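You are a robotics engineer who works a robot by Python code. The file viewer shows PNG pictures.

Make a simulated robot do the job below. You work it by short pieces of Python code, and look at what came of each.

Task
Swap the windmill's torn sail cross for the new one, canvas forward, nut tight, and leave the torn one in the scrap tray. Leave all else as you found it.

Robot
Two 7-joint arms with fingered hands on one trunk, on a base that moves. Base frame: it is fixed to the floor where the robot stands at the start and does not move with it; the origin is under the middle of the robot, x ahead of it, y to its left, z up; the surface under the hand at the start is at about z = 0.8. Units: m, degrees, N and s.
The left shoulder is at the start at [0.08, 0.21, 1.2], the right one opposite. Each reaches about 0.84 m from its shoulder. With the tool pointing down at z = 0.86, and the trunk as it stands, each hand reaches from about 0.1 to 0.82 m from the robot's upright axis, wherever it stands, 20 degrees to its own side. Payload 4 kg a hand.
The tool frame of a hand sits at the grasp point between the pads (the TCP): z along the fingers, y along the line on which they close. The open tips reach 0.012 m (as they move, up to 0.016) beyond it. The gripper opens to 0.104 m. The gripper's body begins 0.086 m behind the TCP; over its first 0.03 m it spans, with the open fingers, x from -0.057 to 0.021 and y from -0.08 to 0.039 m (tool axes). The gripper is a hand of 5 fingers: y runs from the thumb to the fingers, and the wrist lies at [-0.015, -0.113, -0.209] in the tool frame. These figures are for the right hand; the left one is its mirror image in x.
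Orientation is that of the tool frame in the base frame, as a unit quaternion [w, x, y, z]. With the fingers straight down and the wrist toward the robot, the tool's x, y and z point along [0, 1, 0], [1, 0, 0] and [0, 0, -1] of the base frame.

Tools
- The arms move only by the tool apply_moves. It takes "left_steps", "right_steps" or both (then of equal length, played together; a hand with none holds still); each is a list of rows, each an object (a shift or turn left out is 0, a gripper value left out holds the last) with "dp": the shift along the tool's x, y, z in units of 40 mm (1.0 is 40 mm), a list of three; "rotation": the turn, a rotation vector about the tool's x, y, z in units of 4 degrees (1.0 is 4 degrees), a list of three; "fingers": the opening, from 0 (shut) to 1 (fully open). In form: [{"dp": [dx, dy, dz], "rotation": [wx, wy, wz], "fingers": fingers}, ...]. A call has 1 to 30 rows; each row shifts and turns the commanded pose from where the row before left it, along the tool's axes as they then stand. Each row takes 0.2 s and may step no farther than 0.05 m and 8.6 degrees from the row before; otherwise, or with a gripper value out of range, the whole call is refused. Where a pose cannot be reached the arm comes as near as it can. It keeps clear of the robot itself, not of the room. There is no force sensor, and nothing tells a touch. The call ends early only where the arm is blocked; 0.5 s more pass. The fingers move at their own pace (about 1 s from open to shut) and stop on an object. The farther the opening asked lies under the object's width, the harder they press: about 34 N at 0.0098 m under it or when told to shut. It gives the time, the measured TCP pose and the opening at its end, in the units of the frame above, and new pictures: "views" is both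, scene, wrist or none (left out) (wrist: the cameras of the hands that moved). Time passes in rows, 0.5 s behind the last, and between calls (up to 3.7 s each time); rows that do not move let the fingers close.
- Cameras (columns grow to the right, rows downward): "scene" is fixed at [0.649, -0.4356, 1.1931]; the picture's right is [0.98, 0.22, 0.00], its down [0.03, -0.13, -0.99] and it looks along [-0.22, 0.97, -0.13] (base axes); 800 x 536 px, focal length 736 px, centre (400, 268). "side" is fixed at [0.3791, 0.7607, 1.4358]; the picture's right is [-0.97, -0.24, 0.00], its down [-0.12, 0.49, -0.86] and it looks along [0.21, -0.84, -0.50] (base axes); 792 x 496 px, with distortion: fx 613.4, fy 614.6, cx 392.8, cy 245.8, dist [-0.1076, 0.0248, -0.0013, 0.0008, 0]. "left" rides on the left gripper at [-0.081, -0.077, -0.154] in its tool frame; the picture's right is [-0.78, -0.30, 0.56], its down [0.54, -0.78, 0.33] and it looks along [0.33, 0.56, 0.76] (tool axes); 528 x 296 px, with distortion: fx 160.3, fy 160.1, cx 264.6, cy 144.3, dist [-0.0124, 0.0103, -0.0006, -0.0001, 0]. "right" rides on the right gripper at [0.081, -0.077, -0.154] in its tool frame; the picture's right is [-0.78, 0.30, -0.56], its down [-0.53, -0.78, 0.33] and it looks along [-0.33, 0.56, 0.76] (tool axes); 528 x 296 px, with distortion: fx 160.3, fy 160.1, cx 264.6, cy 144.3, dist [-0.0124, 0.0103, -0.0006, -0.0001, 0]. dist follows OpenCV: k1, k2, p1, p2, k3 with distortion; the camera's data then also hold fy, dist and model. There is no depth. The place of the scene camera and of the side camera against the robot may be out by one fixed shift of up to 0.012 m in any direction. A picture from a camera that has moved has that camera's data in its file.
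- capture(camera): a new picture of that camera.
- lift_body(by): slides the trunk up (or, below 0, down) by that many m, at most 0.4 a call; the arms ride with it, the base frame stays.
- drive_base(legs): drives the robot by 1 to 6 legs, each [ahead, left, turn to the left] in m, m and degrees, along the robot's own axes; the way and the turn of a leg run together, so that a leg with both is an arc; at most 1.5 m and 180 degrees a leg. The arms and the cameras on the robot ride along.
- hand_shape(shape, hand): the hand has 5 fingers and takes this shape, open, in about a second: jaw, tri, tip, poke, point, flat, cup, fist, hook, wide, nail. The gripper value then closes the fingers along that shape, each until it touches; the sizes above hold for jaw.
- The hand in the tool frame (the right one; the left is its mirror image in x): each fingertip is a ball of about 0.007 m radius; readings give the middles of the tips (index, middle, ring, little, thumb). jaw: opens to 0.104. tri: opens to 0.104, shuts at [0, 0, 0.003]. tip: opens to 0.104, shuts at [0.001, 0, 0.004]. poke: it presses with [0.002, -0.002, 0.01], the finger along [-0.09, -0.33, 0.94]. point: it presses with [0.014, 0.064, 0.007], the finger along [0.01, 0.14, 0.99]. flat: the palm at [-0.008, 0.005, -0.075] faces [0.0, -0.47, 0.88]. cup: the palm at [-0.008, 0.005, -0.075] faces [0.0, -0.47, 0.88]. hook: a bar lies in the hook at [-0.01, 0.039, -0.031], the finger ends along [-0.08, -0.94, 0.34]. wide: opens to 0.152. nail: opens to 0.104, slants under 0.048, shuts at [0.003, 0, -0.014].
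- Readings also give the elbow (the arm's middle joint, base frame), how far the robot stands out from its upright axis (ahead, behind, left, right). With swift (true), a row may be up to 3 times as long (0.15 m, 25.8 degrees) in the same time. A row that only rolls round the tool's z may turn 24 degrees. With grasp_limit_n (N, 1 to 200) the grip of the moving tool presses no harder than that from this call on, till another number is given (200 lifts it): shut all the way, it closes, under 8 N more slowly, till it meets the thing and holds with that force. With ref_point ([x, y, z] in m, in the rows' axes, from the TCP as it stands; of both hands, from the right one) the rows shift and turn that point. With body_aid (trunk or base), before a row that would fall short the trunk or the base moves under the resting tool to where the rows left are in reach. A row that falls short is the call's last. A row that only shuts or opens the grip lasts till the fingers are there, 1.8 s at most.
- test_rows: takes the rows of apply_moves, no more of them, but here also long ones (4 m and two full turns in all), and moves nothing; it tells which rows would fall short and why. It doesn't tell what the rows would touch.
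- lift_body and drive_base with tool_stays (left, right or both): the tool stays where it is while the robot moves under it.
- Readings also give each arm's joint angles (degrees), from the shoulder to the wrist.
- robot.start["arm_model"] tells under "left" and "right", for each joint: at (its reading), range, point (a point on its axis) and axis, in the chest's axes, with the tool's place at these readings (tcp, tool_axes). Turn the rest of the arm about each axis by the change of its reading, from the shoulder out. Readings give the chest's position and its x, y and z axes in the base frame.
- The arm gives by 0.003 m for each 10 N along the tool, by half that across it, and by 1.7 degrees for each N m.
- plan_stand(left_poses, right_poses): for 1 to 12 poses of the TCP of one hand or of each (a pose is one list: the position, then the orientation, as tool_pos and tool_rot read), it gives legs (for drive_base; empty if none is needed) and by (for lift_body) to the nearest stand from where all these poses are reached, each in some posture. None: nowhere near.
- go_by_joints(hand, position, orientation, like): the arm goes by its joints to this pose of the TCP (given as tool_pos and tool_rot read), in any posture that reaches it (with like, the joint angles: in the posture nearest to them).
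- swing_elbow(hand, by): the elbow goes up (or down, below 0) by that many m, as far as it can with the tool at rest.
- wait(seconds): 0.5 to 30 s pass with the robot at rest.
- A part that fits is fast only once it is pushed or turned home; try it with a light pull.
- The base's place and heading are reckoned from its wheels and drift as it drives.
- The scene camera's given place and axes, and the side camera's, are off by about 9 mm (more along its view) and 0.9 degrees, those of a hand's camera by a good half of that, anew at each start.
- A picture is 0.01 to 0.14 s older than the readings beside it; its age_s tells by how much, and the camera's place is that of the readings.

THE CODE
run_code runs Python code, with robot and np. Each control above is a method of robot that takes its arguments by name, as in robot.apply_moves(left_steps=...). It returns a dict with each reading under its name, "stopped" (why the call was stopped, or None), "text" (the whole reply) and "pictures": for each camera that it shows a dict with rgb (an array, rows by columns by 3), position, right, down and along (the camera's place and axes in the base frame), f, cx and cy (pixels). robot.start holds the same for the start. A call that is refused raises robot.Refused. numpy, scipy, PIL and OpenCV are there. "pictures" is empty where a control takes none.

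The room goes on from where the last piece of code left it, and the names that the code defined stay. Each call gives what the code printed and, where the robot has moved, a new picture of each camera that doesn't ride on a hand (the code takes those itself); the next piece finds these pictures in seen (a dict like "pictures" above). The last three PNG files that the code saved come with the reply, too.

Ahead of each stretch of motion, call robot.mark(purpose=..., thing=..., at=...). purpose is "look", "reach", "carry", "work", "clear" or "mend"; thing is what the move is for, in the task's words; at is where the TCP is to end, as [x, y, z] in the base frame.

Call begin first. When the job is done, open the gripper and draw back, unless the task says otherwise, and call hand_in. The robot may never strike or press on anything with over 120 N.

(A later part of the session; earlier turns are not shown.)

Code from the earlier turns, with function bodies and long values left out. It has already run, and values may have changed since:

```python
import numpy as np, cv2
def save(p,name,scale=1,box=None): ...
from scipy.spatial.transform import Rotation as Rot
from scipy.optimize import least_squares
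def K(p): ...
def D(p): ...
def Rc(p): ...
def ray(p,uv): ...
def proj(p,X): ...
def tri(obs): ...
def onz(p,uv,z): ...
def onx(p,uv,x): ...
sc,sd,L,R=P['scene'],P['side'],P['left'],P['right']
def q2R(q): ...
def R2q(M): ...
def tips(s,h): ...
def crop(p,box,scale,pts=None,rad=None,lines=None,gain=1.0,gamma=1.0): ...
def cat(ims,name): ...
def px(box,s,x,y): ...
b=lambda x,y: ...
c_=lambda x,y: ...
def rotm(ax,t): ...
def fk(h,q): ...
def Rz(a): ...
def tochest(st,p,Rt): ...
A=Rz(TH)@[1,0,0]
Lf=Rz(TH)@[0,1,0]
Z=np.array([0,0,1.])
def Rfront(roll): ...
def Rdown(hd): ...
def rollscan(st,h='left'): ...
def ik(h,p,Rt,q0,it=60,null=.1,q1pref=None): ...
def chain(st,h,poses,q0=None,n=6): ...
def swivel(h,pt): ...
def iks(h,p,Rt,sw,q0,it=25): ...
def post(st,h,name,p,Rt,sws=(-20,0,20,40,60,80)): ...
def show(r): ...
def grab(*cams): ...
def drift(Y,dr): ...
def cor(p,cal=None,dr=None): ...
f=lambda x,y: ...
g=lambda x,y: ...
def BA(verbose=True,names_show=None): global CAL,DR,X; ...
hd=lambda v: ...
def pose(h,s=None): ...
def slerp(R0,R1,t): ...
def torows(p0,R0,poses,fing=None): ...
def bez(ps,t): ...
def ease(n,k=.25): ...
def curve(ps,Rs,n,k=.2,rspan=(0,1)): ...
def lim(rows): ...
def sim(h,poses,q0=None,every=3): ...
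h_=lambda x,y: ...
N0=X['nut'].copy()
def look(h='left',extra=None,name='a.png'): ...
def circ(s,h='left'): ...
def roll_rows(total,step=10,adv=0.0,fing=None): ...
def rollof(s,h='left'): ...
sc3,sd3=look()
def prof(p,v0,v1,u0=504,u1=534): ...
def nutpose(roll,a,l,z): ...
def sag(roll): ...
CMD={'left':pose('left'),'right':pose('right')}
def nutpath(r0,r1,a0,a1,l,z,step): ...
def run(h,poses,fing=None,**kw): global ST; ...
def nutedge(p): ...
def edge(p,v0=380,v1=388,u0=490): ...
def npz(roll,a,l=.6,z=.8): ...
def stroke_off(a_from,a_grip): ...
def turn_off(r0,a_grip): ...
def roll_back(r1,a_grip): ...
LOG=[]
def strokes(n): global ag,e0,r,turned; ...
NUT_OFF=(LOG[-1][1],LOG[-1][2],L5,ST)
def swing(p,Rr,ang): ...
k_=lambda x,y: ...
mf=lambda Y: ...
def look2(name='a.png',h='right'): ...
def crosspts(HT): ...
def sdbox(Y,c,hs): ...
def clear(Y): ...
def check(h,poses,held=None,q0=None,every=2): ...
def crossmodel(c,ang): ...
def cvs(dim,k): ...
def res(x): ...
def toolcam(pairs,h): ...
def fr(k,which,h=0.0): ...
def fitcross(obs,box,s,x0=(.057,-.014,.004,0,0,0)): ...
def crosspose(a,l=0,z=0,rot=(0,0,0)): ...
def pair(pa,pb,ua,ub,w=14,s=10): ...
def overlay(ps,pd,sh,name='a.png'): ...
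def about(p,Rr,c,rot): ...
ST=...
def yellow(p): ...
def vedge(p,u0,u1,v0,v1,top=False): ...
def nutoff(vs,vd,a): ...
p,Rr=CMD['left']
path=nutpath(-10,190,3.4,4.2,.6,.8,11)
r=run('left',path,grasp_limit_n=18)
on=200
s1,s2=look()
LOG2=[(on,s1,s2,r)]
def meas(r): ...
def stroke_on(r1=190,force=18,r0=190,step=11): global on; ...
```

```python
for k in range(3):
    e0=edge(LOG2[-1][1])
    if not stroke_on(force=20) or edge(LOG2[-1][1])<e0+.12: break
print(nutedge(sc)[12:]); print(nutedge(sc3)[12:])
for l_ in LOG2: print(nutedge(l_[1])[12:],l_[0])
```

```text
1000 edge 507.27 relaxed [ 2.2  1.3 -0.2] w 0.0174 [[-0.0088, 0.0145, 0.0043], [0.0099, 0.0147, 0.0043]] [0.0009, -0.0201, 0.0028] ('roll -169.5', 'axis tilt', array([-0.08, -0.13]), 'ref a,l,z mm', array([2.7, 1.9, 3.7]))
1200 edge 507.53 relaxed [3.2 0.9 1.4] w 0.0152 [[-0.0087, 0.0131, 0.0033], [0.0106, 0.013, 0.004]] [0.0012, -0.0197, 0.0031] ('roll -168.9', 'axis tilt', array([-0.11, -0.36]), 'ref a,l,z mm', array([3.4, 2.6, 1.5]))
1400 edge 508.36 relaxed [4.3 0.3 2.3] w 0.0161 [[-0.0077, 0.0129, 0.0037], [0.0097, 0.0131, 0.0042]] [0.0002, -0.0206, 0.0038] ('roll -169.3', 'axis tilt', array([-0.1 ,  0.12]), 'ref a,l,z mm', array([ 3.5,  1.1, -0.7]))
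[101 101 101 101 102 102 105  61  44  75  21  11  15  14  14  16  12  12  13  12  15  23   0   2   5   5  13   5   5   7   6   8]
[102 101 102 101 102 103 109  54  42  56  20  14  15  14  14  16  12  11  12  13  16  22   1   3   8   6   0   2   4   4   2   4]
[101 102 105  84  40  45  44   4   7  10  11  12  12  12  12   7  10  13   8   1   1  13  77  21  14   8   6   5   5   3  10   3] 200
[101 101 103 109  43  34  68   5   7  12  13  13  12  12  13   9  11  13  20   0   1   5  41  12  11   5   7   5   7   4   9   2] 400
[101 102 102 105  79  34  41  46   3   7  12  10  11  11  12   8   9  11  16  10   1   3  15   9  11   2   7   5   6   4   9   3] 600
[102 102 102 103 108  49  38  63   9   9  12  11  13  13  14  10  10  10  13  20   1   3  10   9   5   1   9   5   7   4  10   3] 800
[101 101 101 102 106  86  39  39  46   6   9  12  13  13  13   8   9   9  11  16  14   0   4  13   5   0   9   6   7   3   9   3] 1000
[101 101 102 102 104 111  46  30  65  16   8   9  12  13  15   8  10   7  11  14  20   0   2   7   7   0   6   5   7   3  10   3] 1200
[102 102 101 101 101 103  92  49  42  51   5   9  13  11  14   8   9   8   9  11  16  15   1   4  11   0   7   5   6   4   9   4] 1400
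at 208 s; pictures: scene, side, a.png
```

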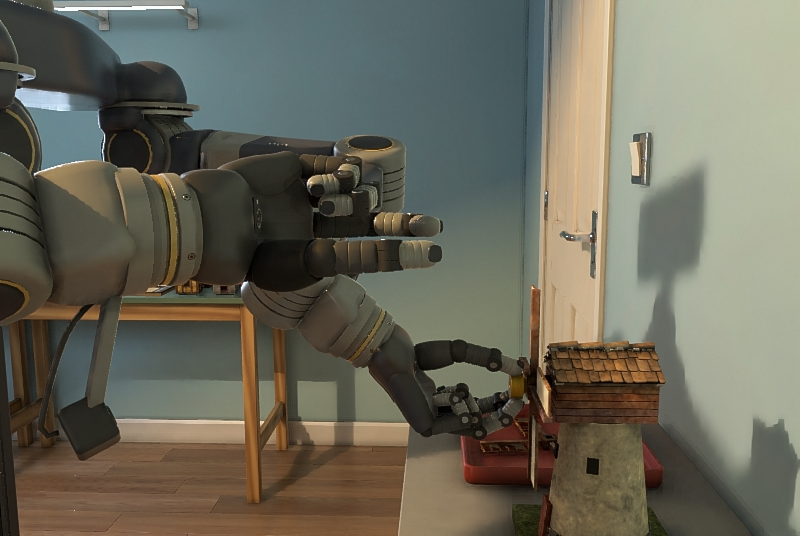

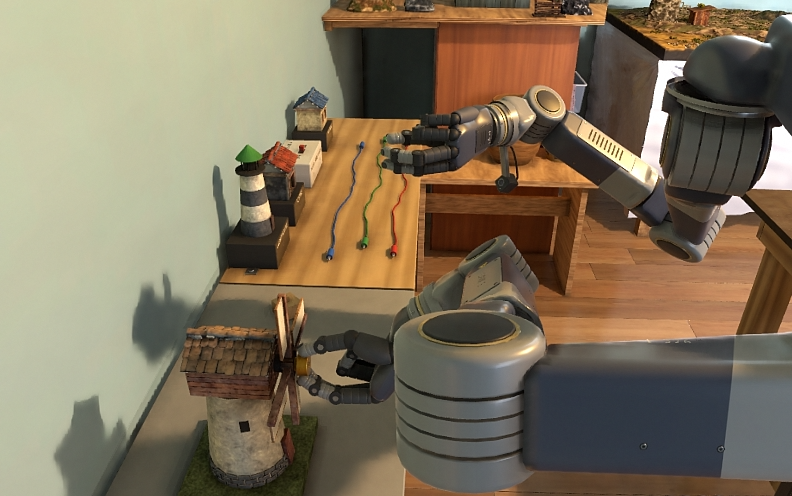

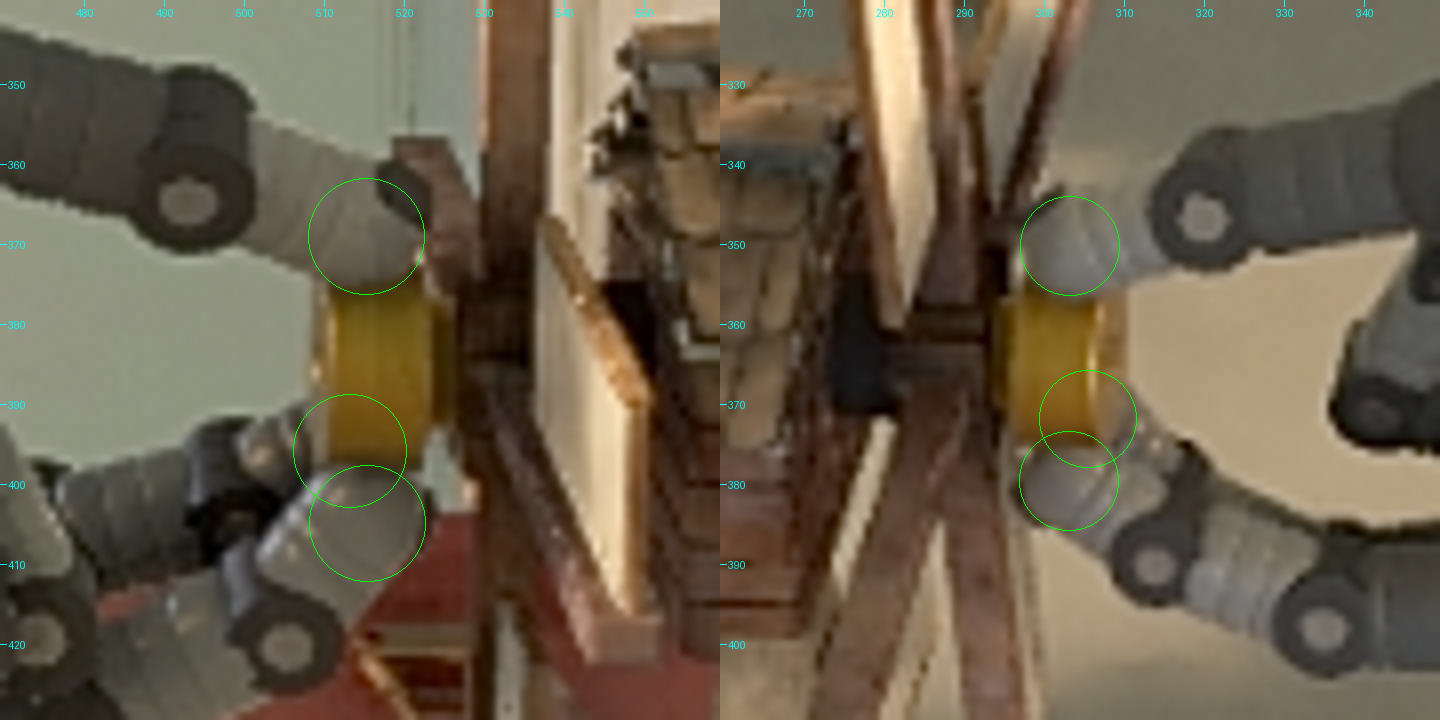

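```python
stroke_on(r1=110,force=25,step=10)
def tw(r):
    t=np.array(r['left_fingertips']); return round(float(np.degrees(np.arctan2(t[4,0]-(t[0,0]+t[1,0])/2,(t[0,1]+t[1,1])/2-t[4,1]))),1)
print('twist',[tw(l_[3]) for l_ in LOG2],'off',[tw(l_[3]) for l_ in LOG])
print(nutedge(sc)[12:]); print(nutedge(LOG2[-1][1])[12:])
Lt,=grab('left'); crop(Lt,(235,135,305,205),11,gamma=.7).save('b.png')
```

```text
1520 edge 508.84 relaxed [4.3 0.5 0.5] w 0.0124 [[-0.0105, 0.0109, 0.004], [0.009, 0.0145, 0.005]] [-0.0033, -0.019, 0.003] ('roll 110.3', 'axis tilt', array([-0.06, -0.28]), 'ref a,l,z mm', array([ 4.7,  0.5, -0.4]))
twist [-0.9, -0.9, 4.0, -0.4, 0.6, 0.4, -1.4, -4.6] off [-2.6, 1.5, 0.4, -4.1, -3.0]
[101 101 101 101 102 102 105  61  44  75  21  11  15  14  14  16  12  12  13  12  15  23   0   2   5   5  13   5   5   7   6   8]
[34 33 30 23 19 22 21 25 16 52  5 11 23 28 31 28 28 26 28 24 21 18  2  4 10  0  3  4  5  2  6  4]
at 217 s; pictures: scene, side, a.png, b.png
```

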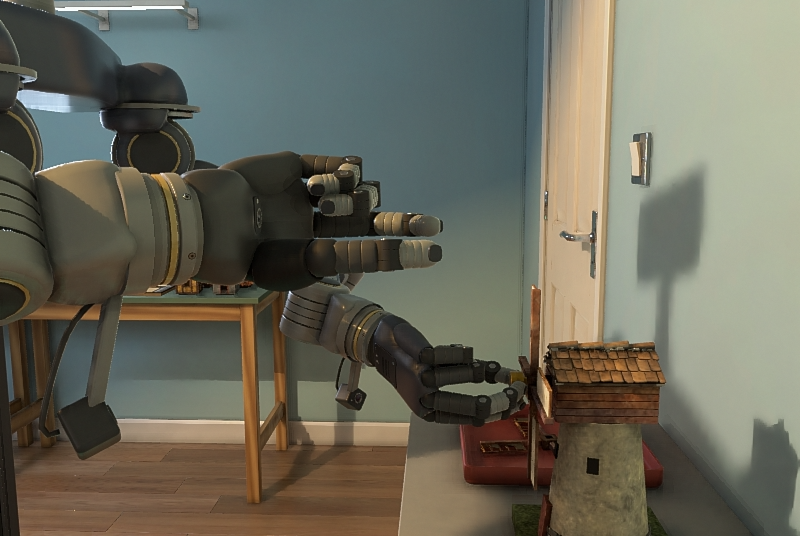

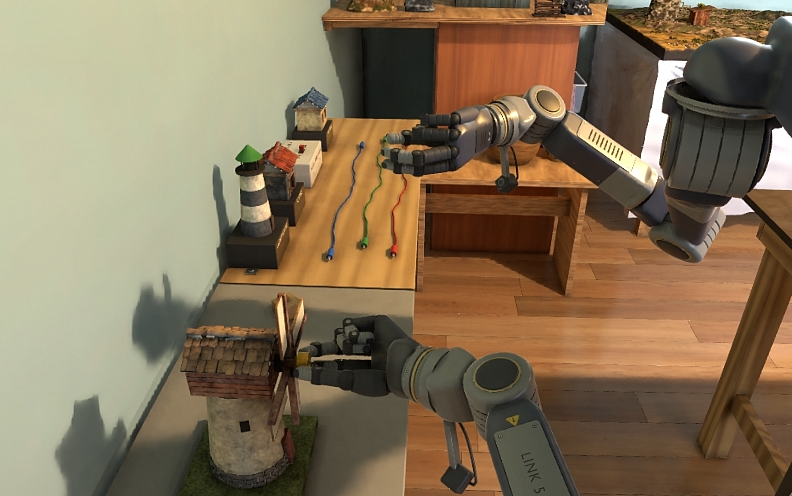

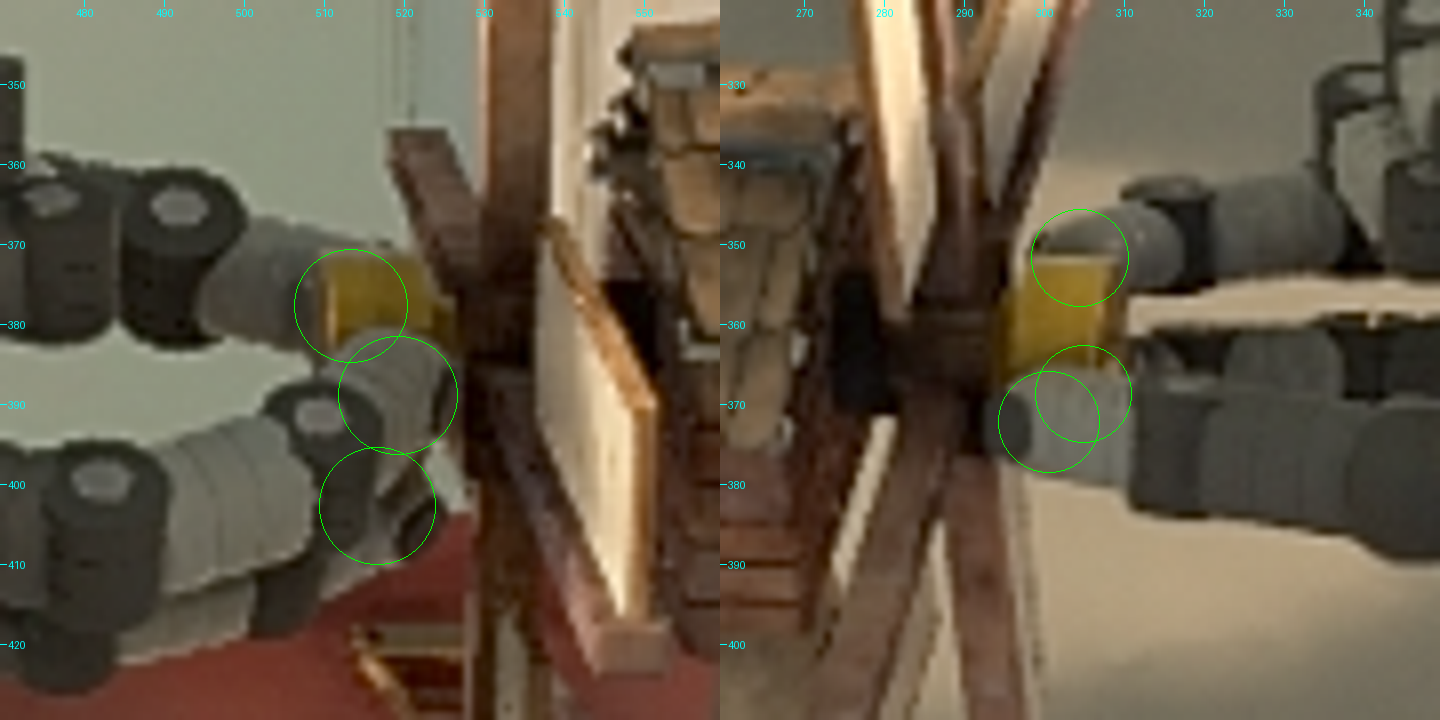

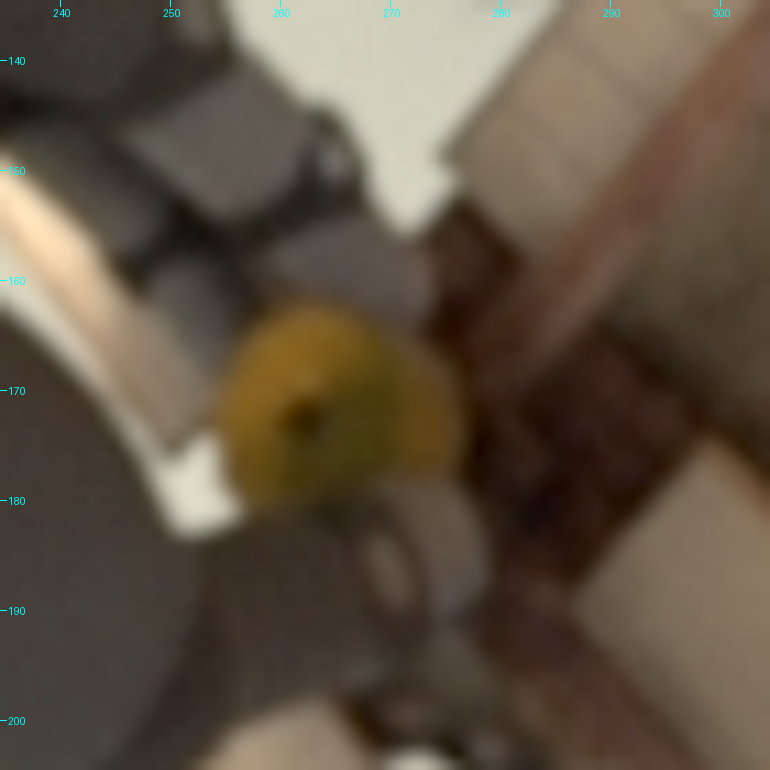

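```python
for r0,r1 in ((110,150),(150,190)):
    a_=meas(ST)[0]; CMD['left']=npz(r0,a_)
    r=run('left',nutpath(r0,r1,a_,a_+.15,.6,.8,8)); on+=r1-r0
    s1,s2=look(name='a.png' if r1==190 else 'c.png'); LOG2.append((on,s1,s2,r))
    print(on,'twist',tw(r),'edge',edge(s1),r['left_gripper_width'],r['left_fingertips'][:2],r['left_fingertips'][4],rollof(r)); print(nutedge(s1)[12:])
    if r['stopped']: break
print(nutedge(sc)[12:]); print(nutedge(sc3)[12:])
```

```text
1560 twist 74.4 edge 515.15 0.01 [[-0.0083, 0.0064, 0.0021], [0.0078, 0.0069, 0.0023]] [0.0132, 0.0029, -0.0054] ('roll 150.8', 'axis tilt', array([ 0.1 , -0.37]), 'ref a,l,z mm', array([6.5, 0.7, 0.6]))
[57 58 57 58 58 58 61 72 62 45 15 20 19 19  8  6  2  2  3  9  9  1  1  5  7  0  1  7 47 15 12 13]
1600 twist 87.7 edge 490.36 0.0002 [[-0.0088, 0.0012, 0.0032], [0.008, 0.0072, 0.0061]] [0.0094, 0.0038, -0.0037] ('roll -169.4', 'axis tilt', array([-0.05, -0.46]), 'ref a,l,z mm', array([6.2, 2. , 0.4]))
[76 85 90 81 77 90 62 51 74 53 35 30 31 15 13 10 10 10 11 12 21 28 22 18 42 98 98 94 65 20  1  1]
[101 101 101 101 102 102 105  61  44  75  21  11  15  14  14  16  12  12  13  12  15  23   0   2   5   5  13   5   5   7   6   8]
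[102 101 102 101 102 103 109  54  42  56  20  14  15  14  14  16  12  11  12  13  16  22   1   3   8   6   0   2   4   4   2   4]
at 221 s; pictures: scene, side, c.png, a.png
```

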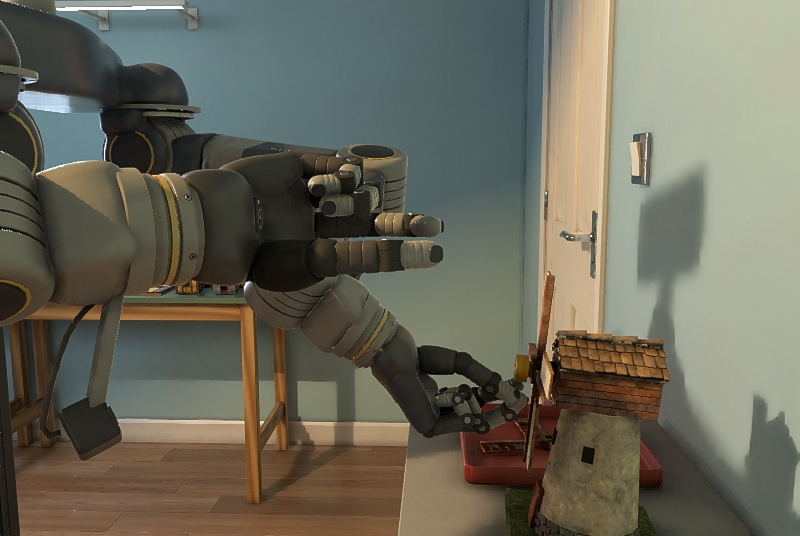

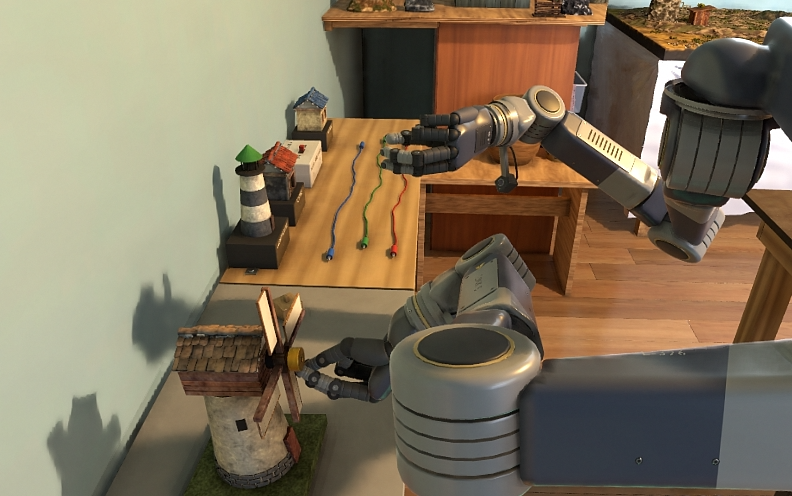

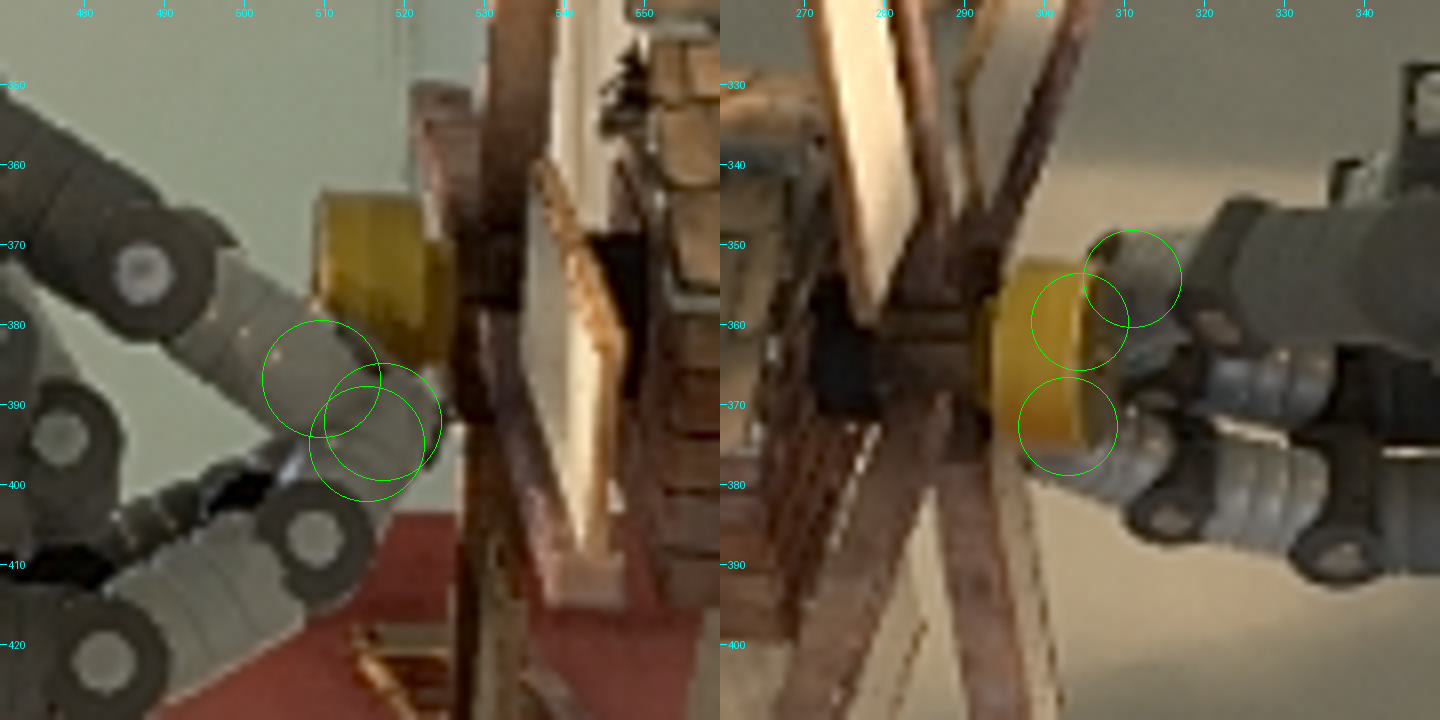

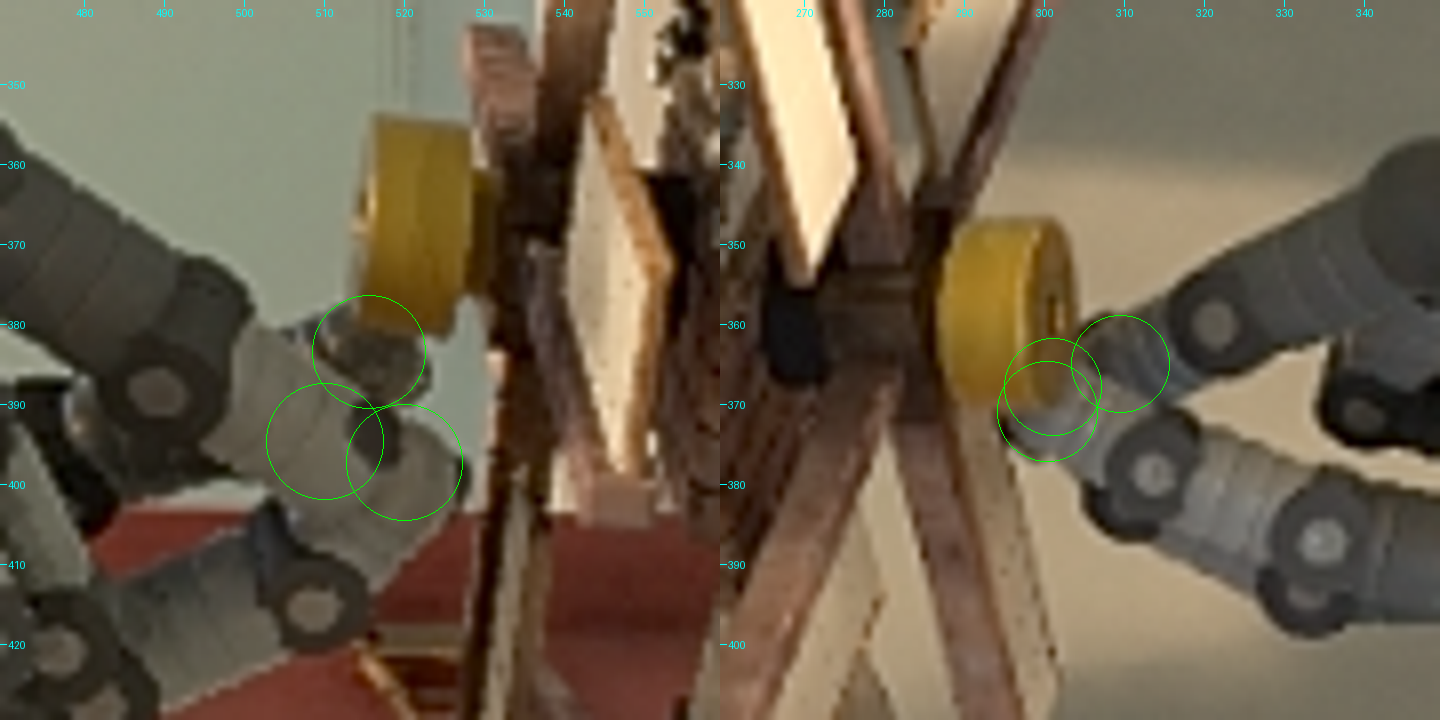

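```python
scX,sdX,LX,RX=grab('scene','side','left','right'); SX=ST
crop(scX,(490,262,690,536),5,gamma=.75).save('a.png')
crop(sdX,(165,280,345,496),6,gamma=.75).save('b.png')
cat([crop(LX,(200,60,360,260),5,gamma=.75),crop(RX,(100,0,270,110),5,gamma=.75)],'c.png')
print([mf(t) for t in tips(ST,'left')])
```

```text
[array([ 6.4, 11. , -1.2]), array([  9.2,  -4.4, -10.2]), array([-63.2, -22.9,  -1.4]), array([-68.4, -34.9,  -1.6]), array([-0.6, -6.4, -7.1])]
at 221 s; pictures: a.png, b.png, c.png
```

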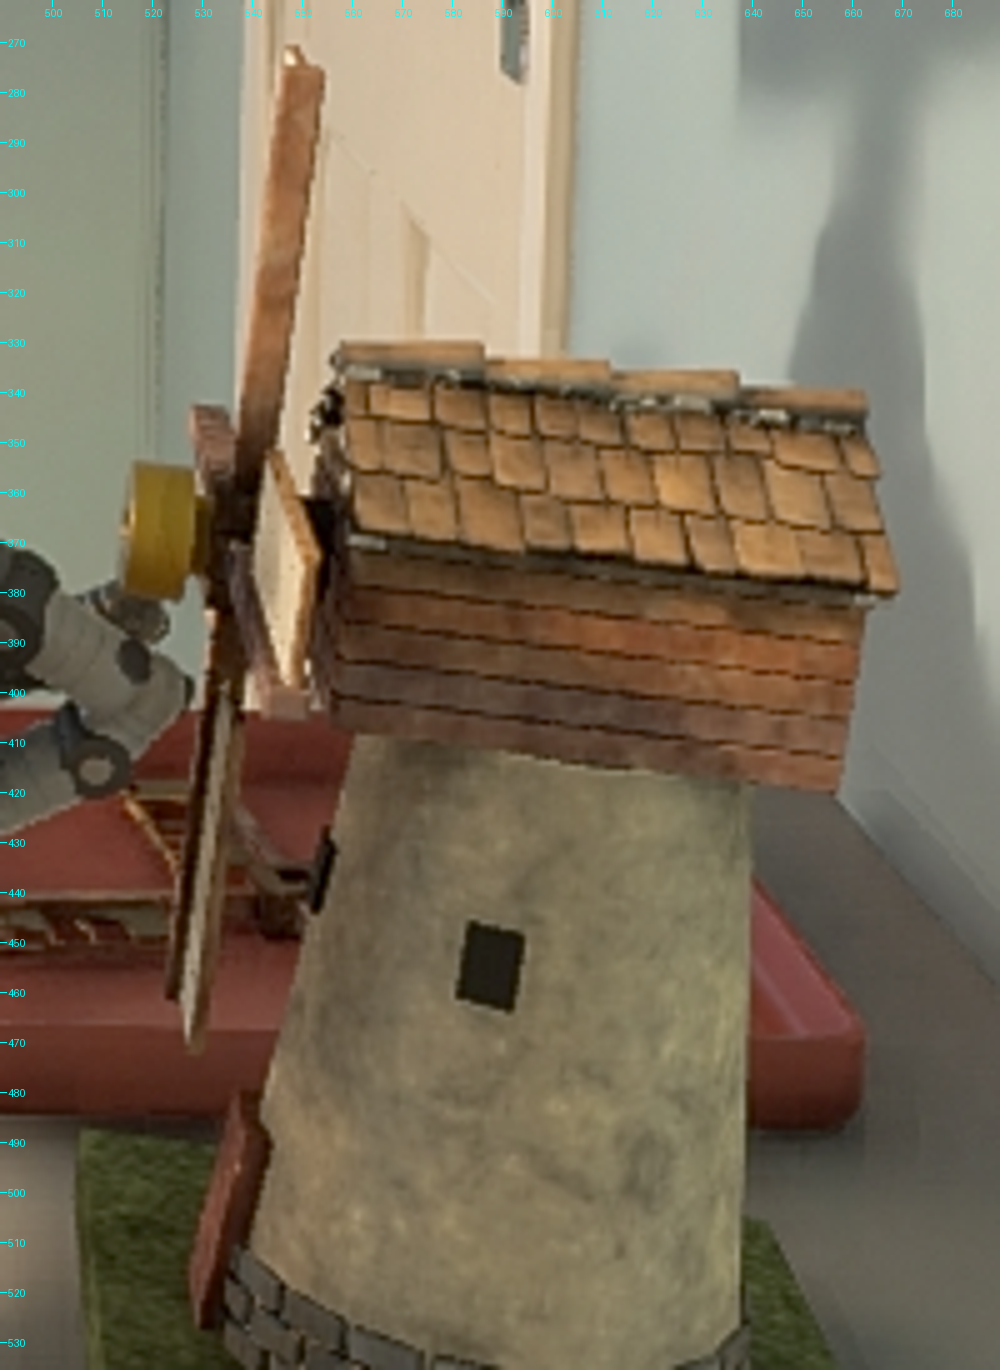

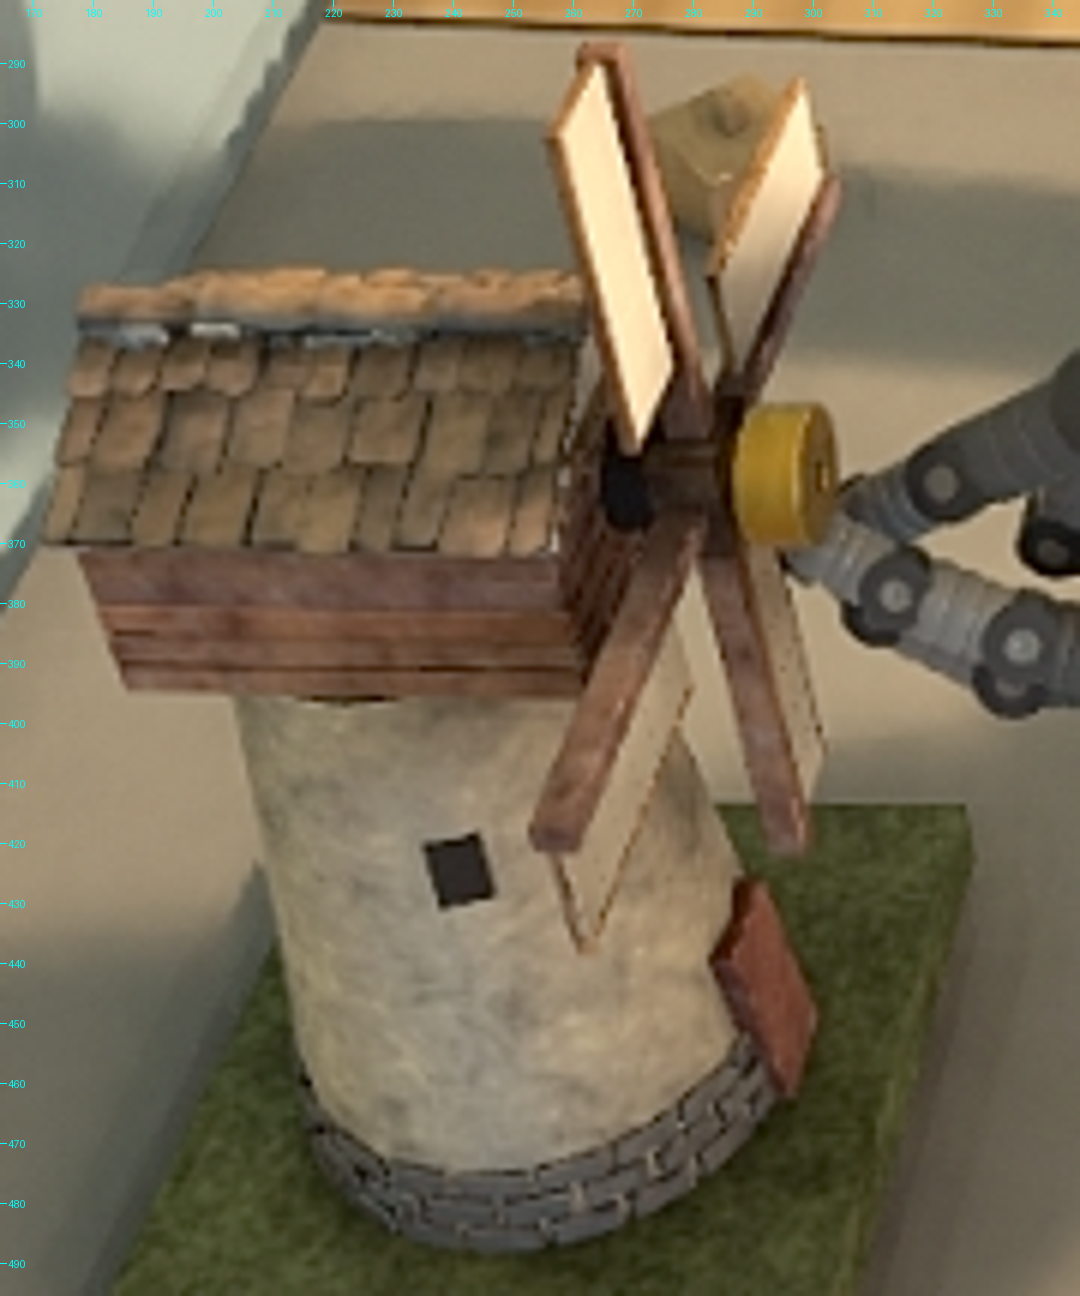

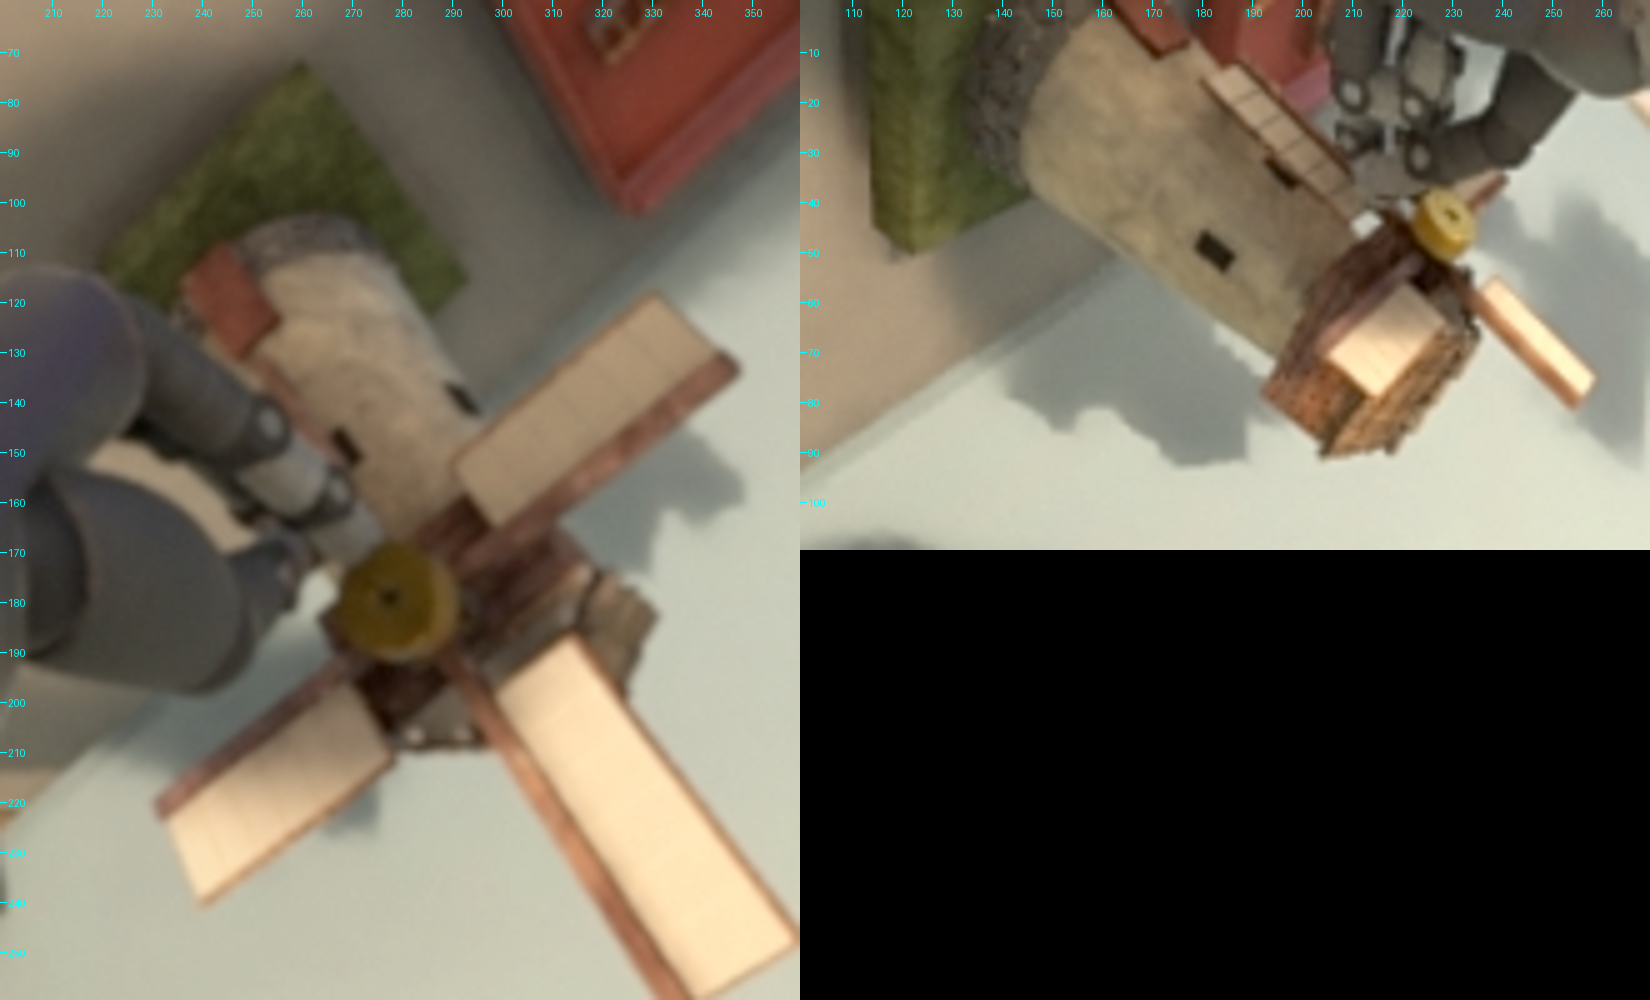

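```python
def fitmill(obs,verbose=True):
    C=N0+A*.087; C[2]=.8
    def tf(x,Y): return C+x[:3]+(np.array(Y)-C)@Rot.from_rotvec(np.column_stack([A,Lf,Z])@np.radians(x[3:])).as_matrix().T
    f=lambda x:np.concatenate([proj(cor(p),tf(x,X[n]))-uv for n,(p,uv) in obs])
    o=least_squares(f,np.zeros(6),x_scale=[.001]*3+[1]*3,loss='soft_l1')
    print('base shift a,l,z mm',mf(N0+o.x[:3]),'rot about a,l,z deg',o.x[3:].round(2),'rms',np.std(o.fun).round(2))
    return lambda Y:tf(o.x,Y)
a=lambda x,y:(scX,px((490,262),5,x,y)); b=lambda x,y:(sdX,px((165,280),6,x,y))
obs=[('nut',a(127,530)),('top',a(305,68)),('tlat',a(293,48)),('rtip',a(282,703)),('ltip',a(209,414)),('blat',a(193,1051)),('ridgeB',a(866,393)),('eaveRB',a(897,590)),('eaveRF',a(358,529)),('gFL',a(80,1130)),
('nut',b(820,474)),('top',b(602,52)),('ltip',b(555,842)),('btip',b(787,852)),('rlat',b(801,80)),('llat',b(590,951)),('ridgeB',b(82,290)),('eaveLB',b(46,541)),('gFR',b(966,805))]
tf=fitmill(obs)
print('nut face',mf(tf(N0)),'knob middle',mf(tf(N0+A*.0065)))
for nm,(aa,ll) in dict(FL=(.012,.075),FR=(.012,-.075),BL=(.162,.075),BR=(.162,-.075)).items():
    Y=N0+A*aa+Lf*ll; Y[2]=.8; print(nm,mf(tf(Y))-mf(Y))
print(mf(X['gFL']),mf(X['gFR']),mf(X['gBL']))
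```

```text
base shift a,l,z mm [-12.6   6.7   7.7] rot about a,l,z deg [ 0.57  5.65 -2.9 ] rms 0.57
nut face [ 5.1  8.9 15.4] knob middle [11.5  8.6 14.8]
FL [-8.3 10.4 15.6]
FR [-15.9  10.6  14.5]
BL [-9.2  2.9  0.8]
BR [-16.9   3.1  -0.3]
[  12.6   76.  -161.3] [  11.6  -74.2 -158.9] [ 159.2   77.2 -157.3]
at 221 s; pictures: none, as the robot has not moved
```

```python
p,Rr=CMD['left']
path=[]
for t in ease(10,.25): path.append((p+(-A*.0157+Lf*.0007-Z*.015)*t,Rr))
path+=[(path[-1][0]-Z*d,Rr) for d in (.0015,.003,.005,.007)]
robot.mark(purpose='mend',thing='windmill, let it down flat',at=[float(v) for v in pose('left')[0]+path[-1][0]-p])
r=run('left',path); print(rollof(r),r['left_fingertips'])
scX,sdX,LX=grab('scene','side','left')
crop(scX,(480,272,680,536),5,gamma=.75).save('a.png')
crop(sdX,(175,280,355,496),6,gamma=.75).save('b.png')
crop(LX,(200,60,380,280),5,gamma=.75).save('c.png')
```

```text
('roll -169.3', 'axis tilt', array([ 0.27, -0.19]), 'ref a,l,z mm', array([-10.8,   3.1, -20.7])) [[-0.0052, -0.0045, 0.0017], [0.008, 0.0072, 0.0061], [0.0247, -0.0043, -0.0663], [0.0365, -0.0063, -0.0715], [0.0094, 0.0038, -0.0037]]
at 224 s; pictures: scene, side, a.png, b.png, c.png
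```

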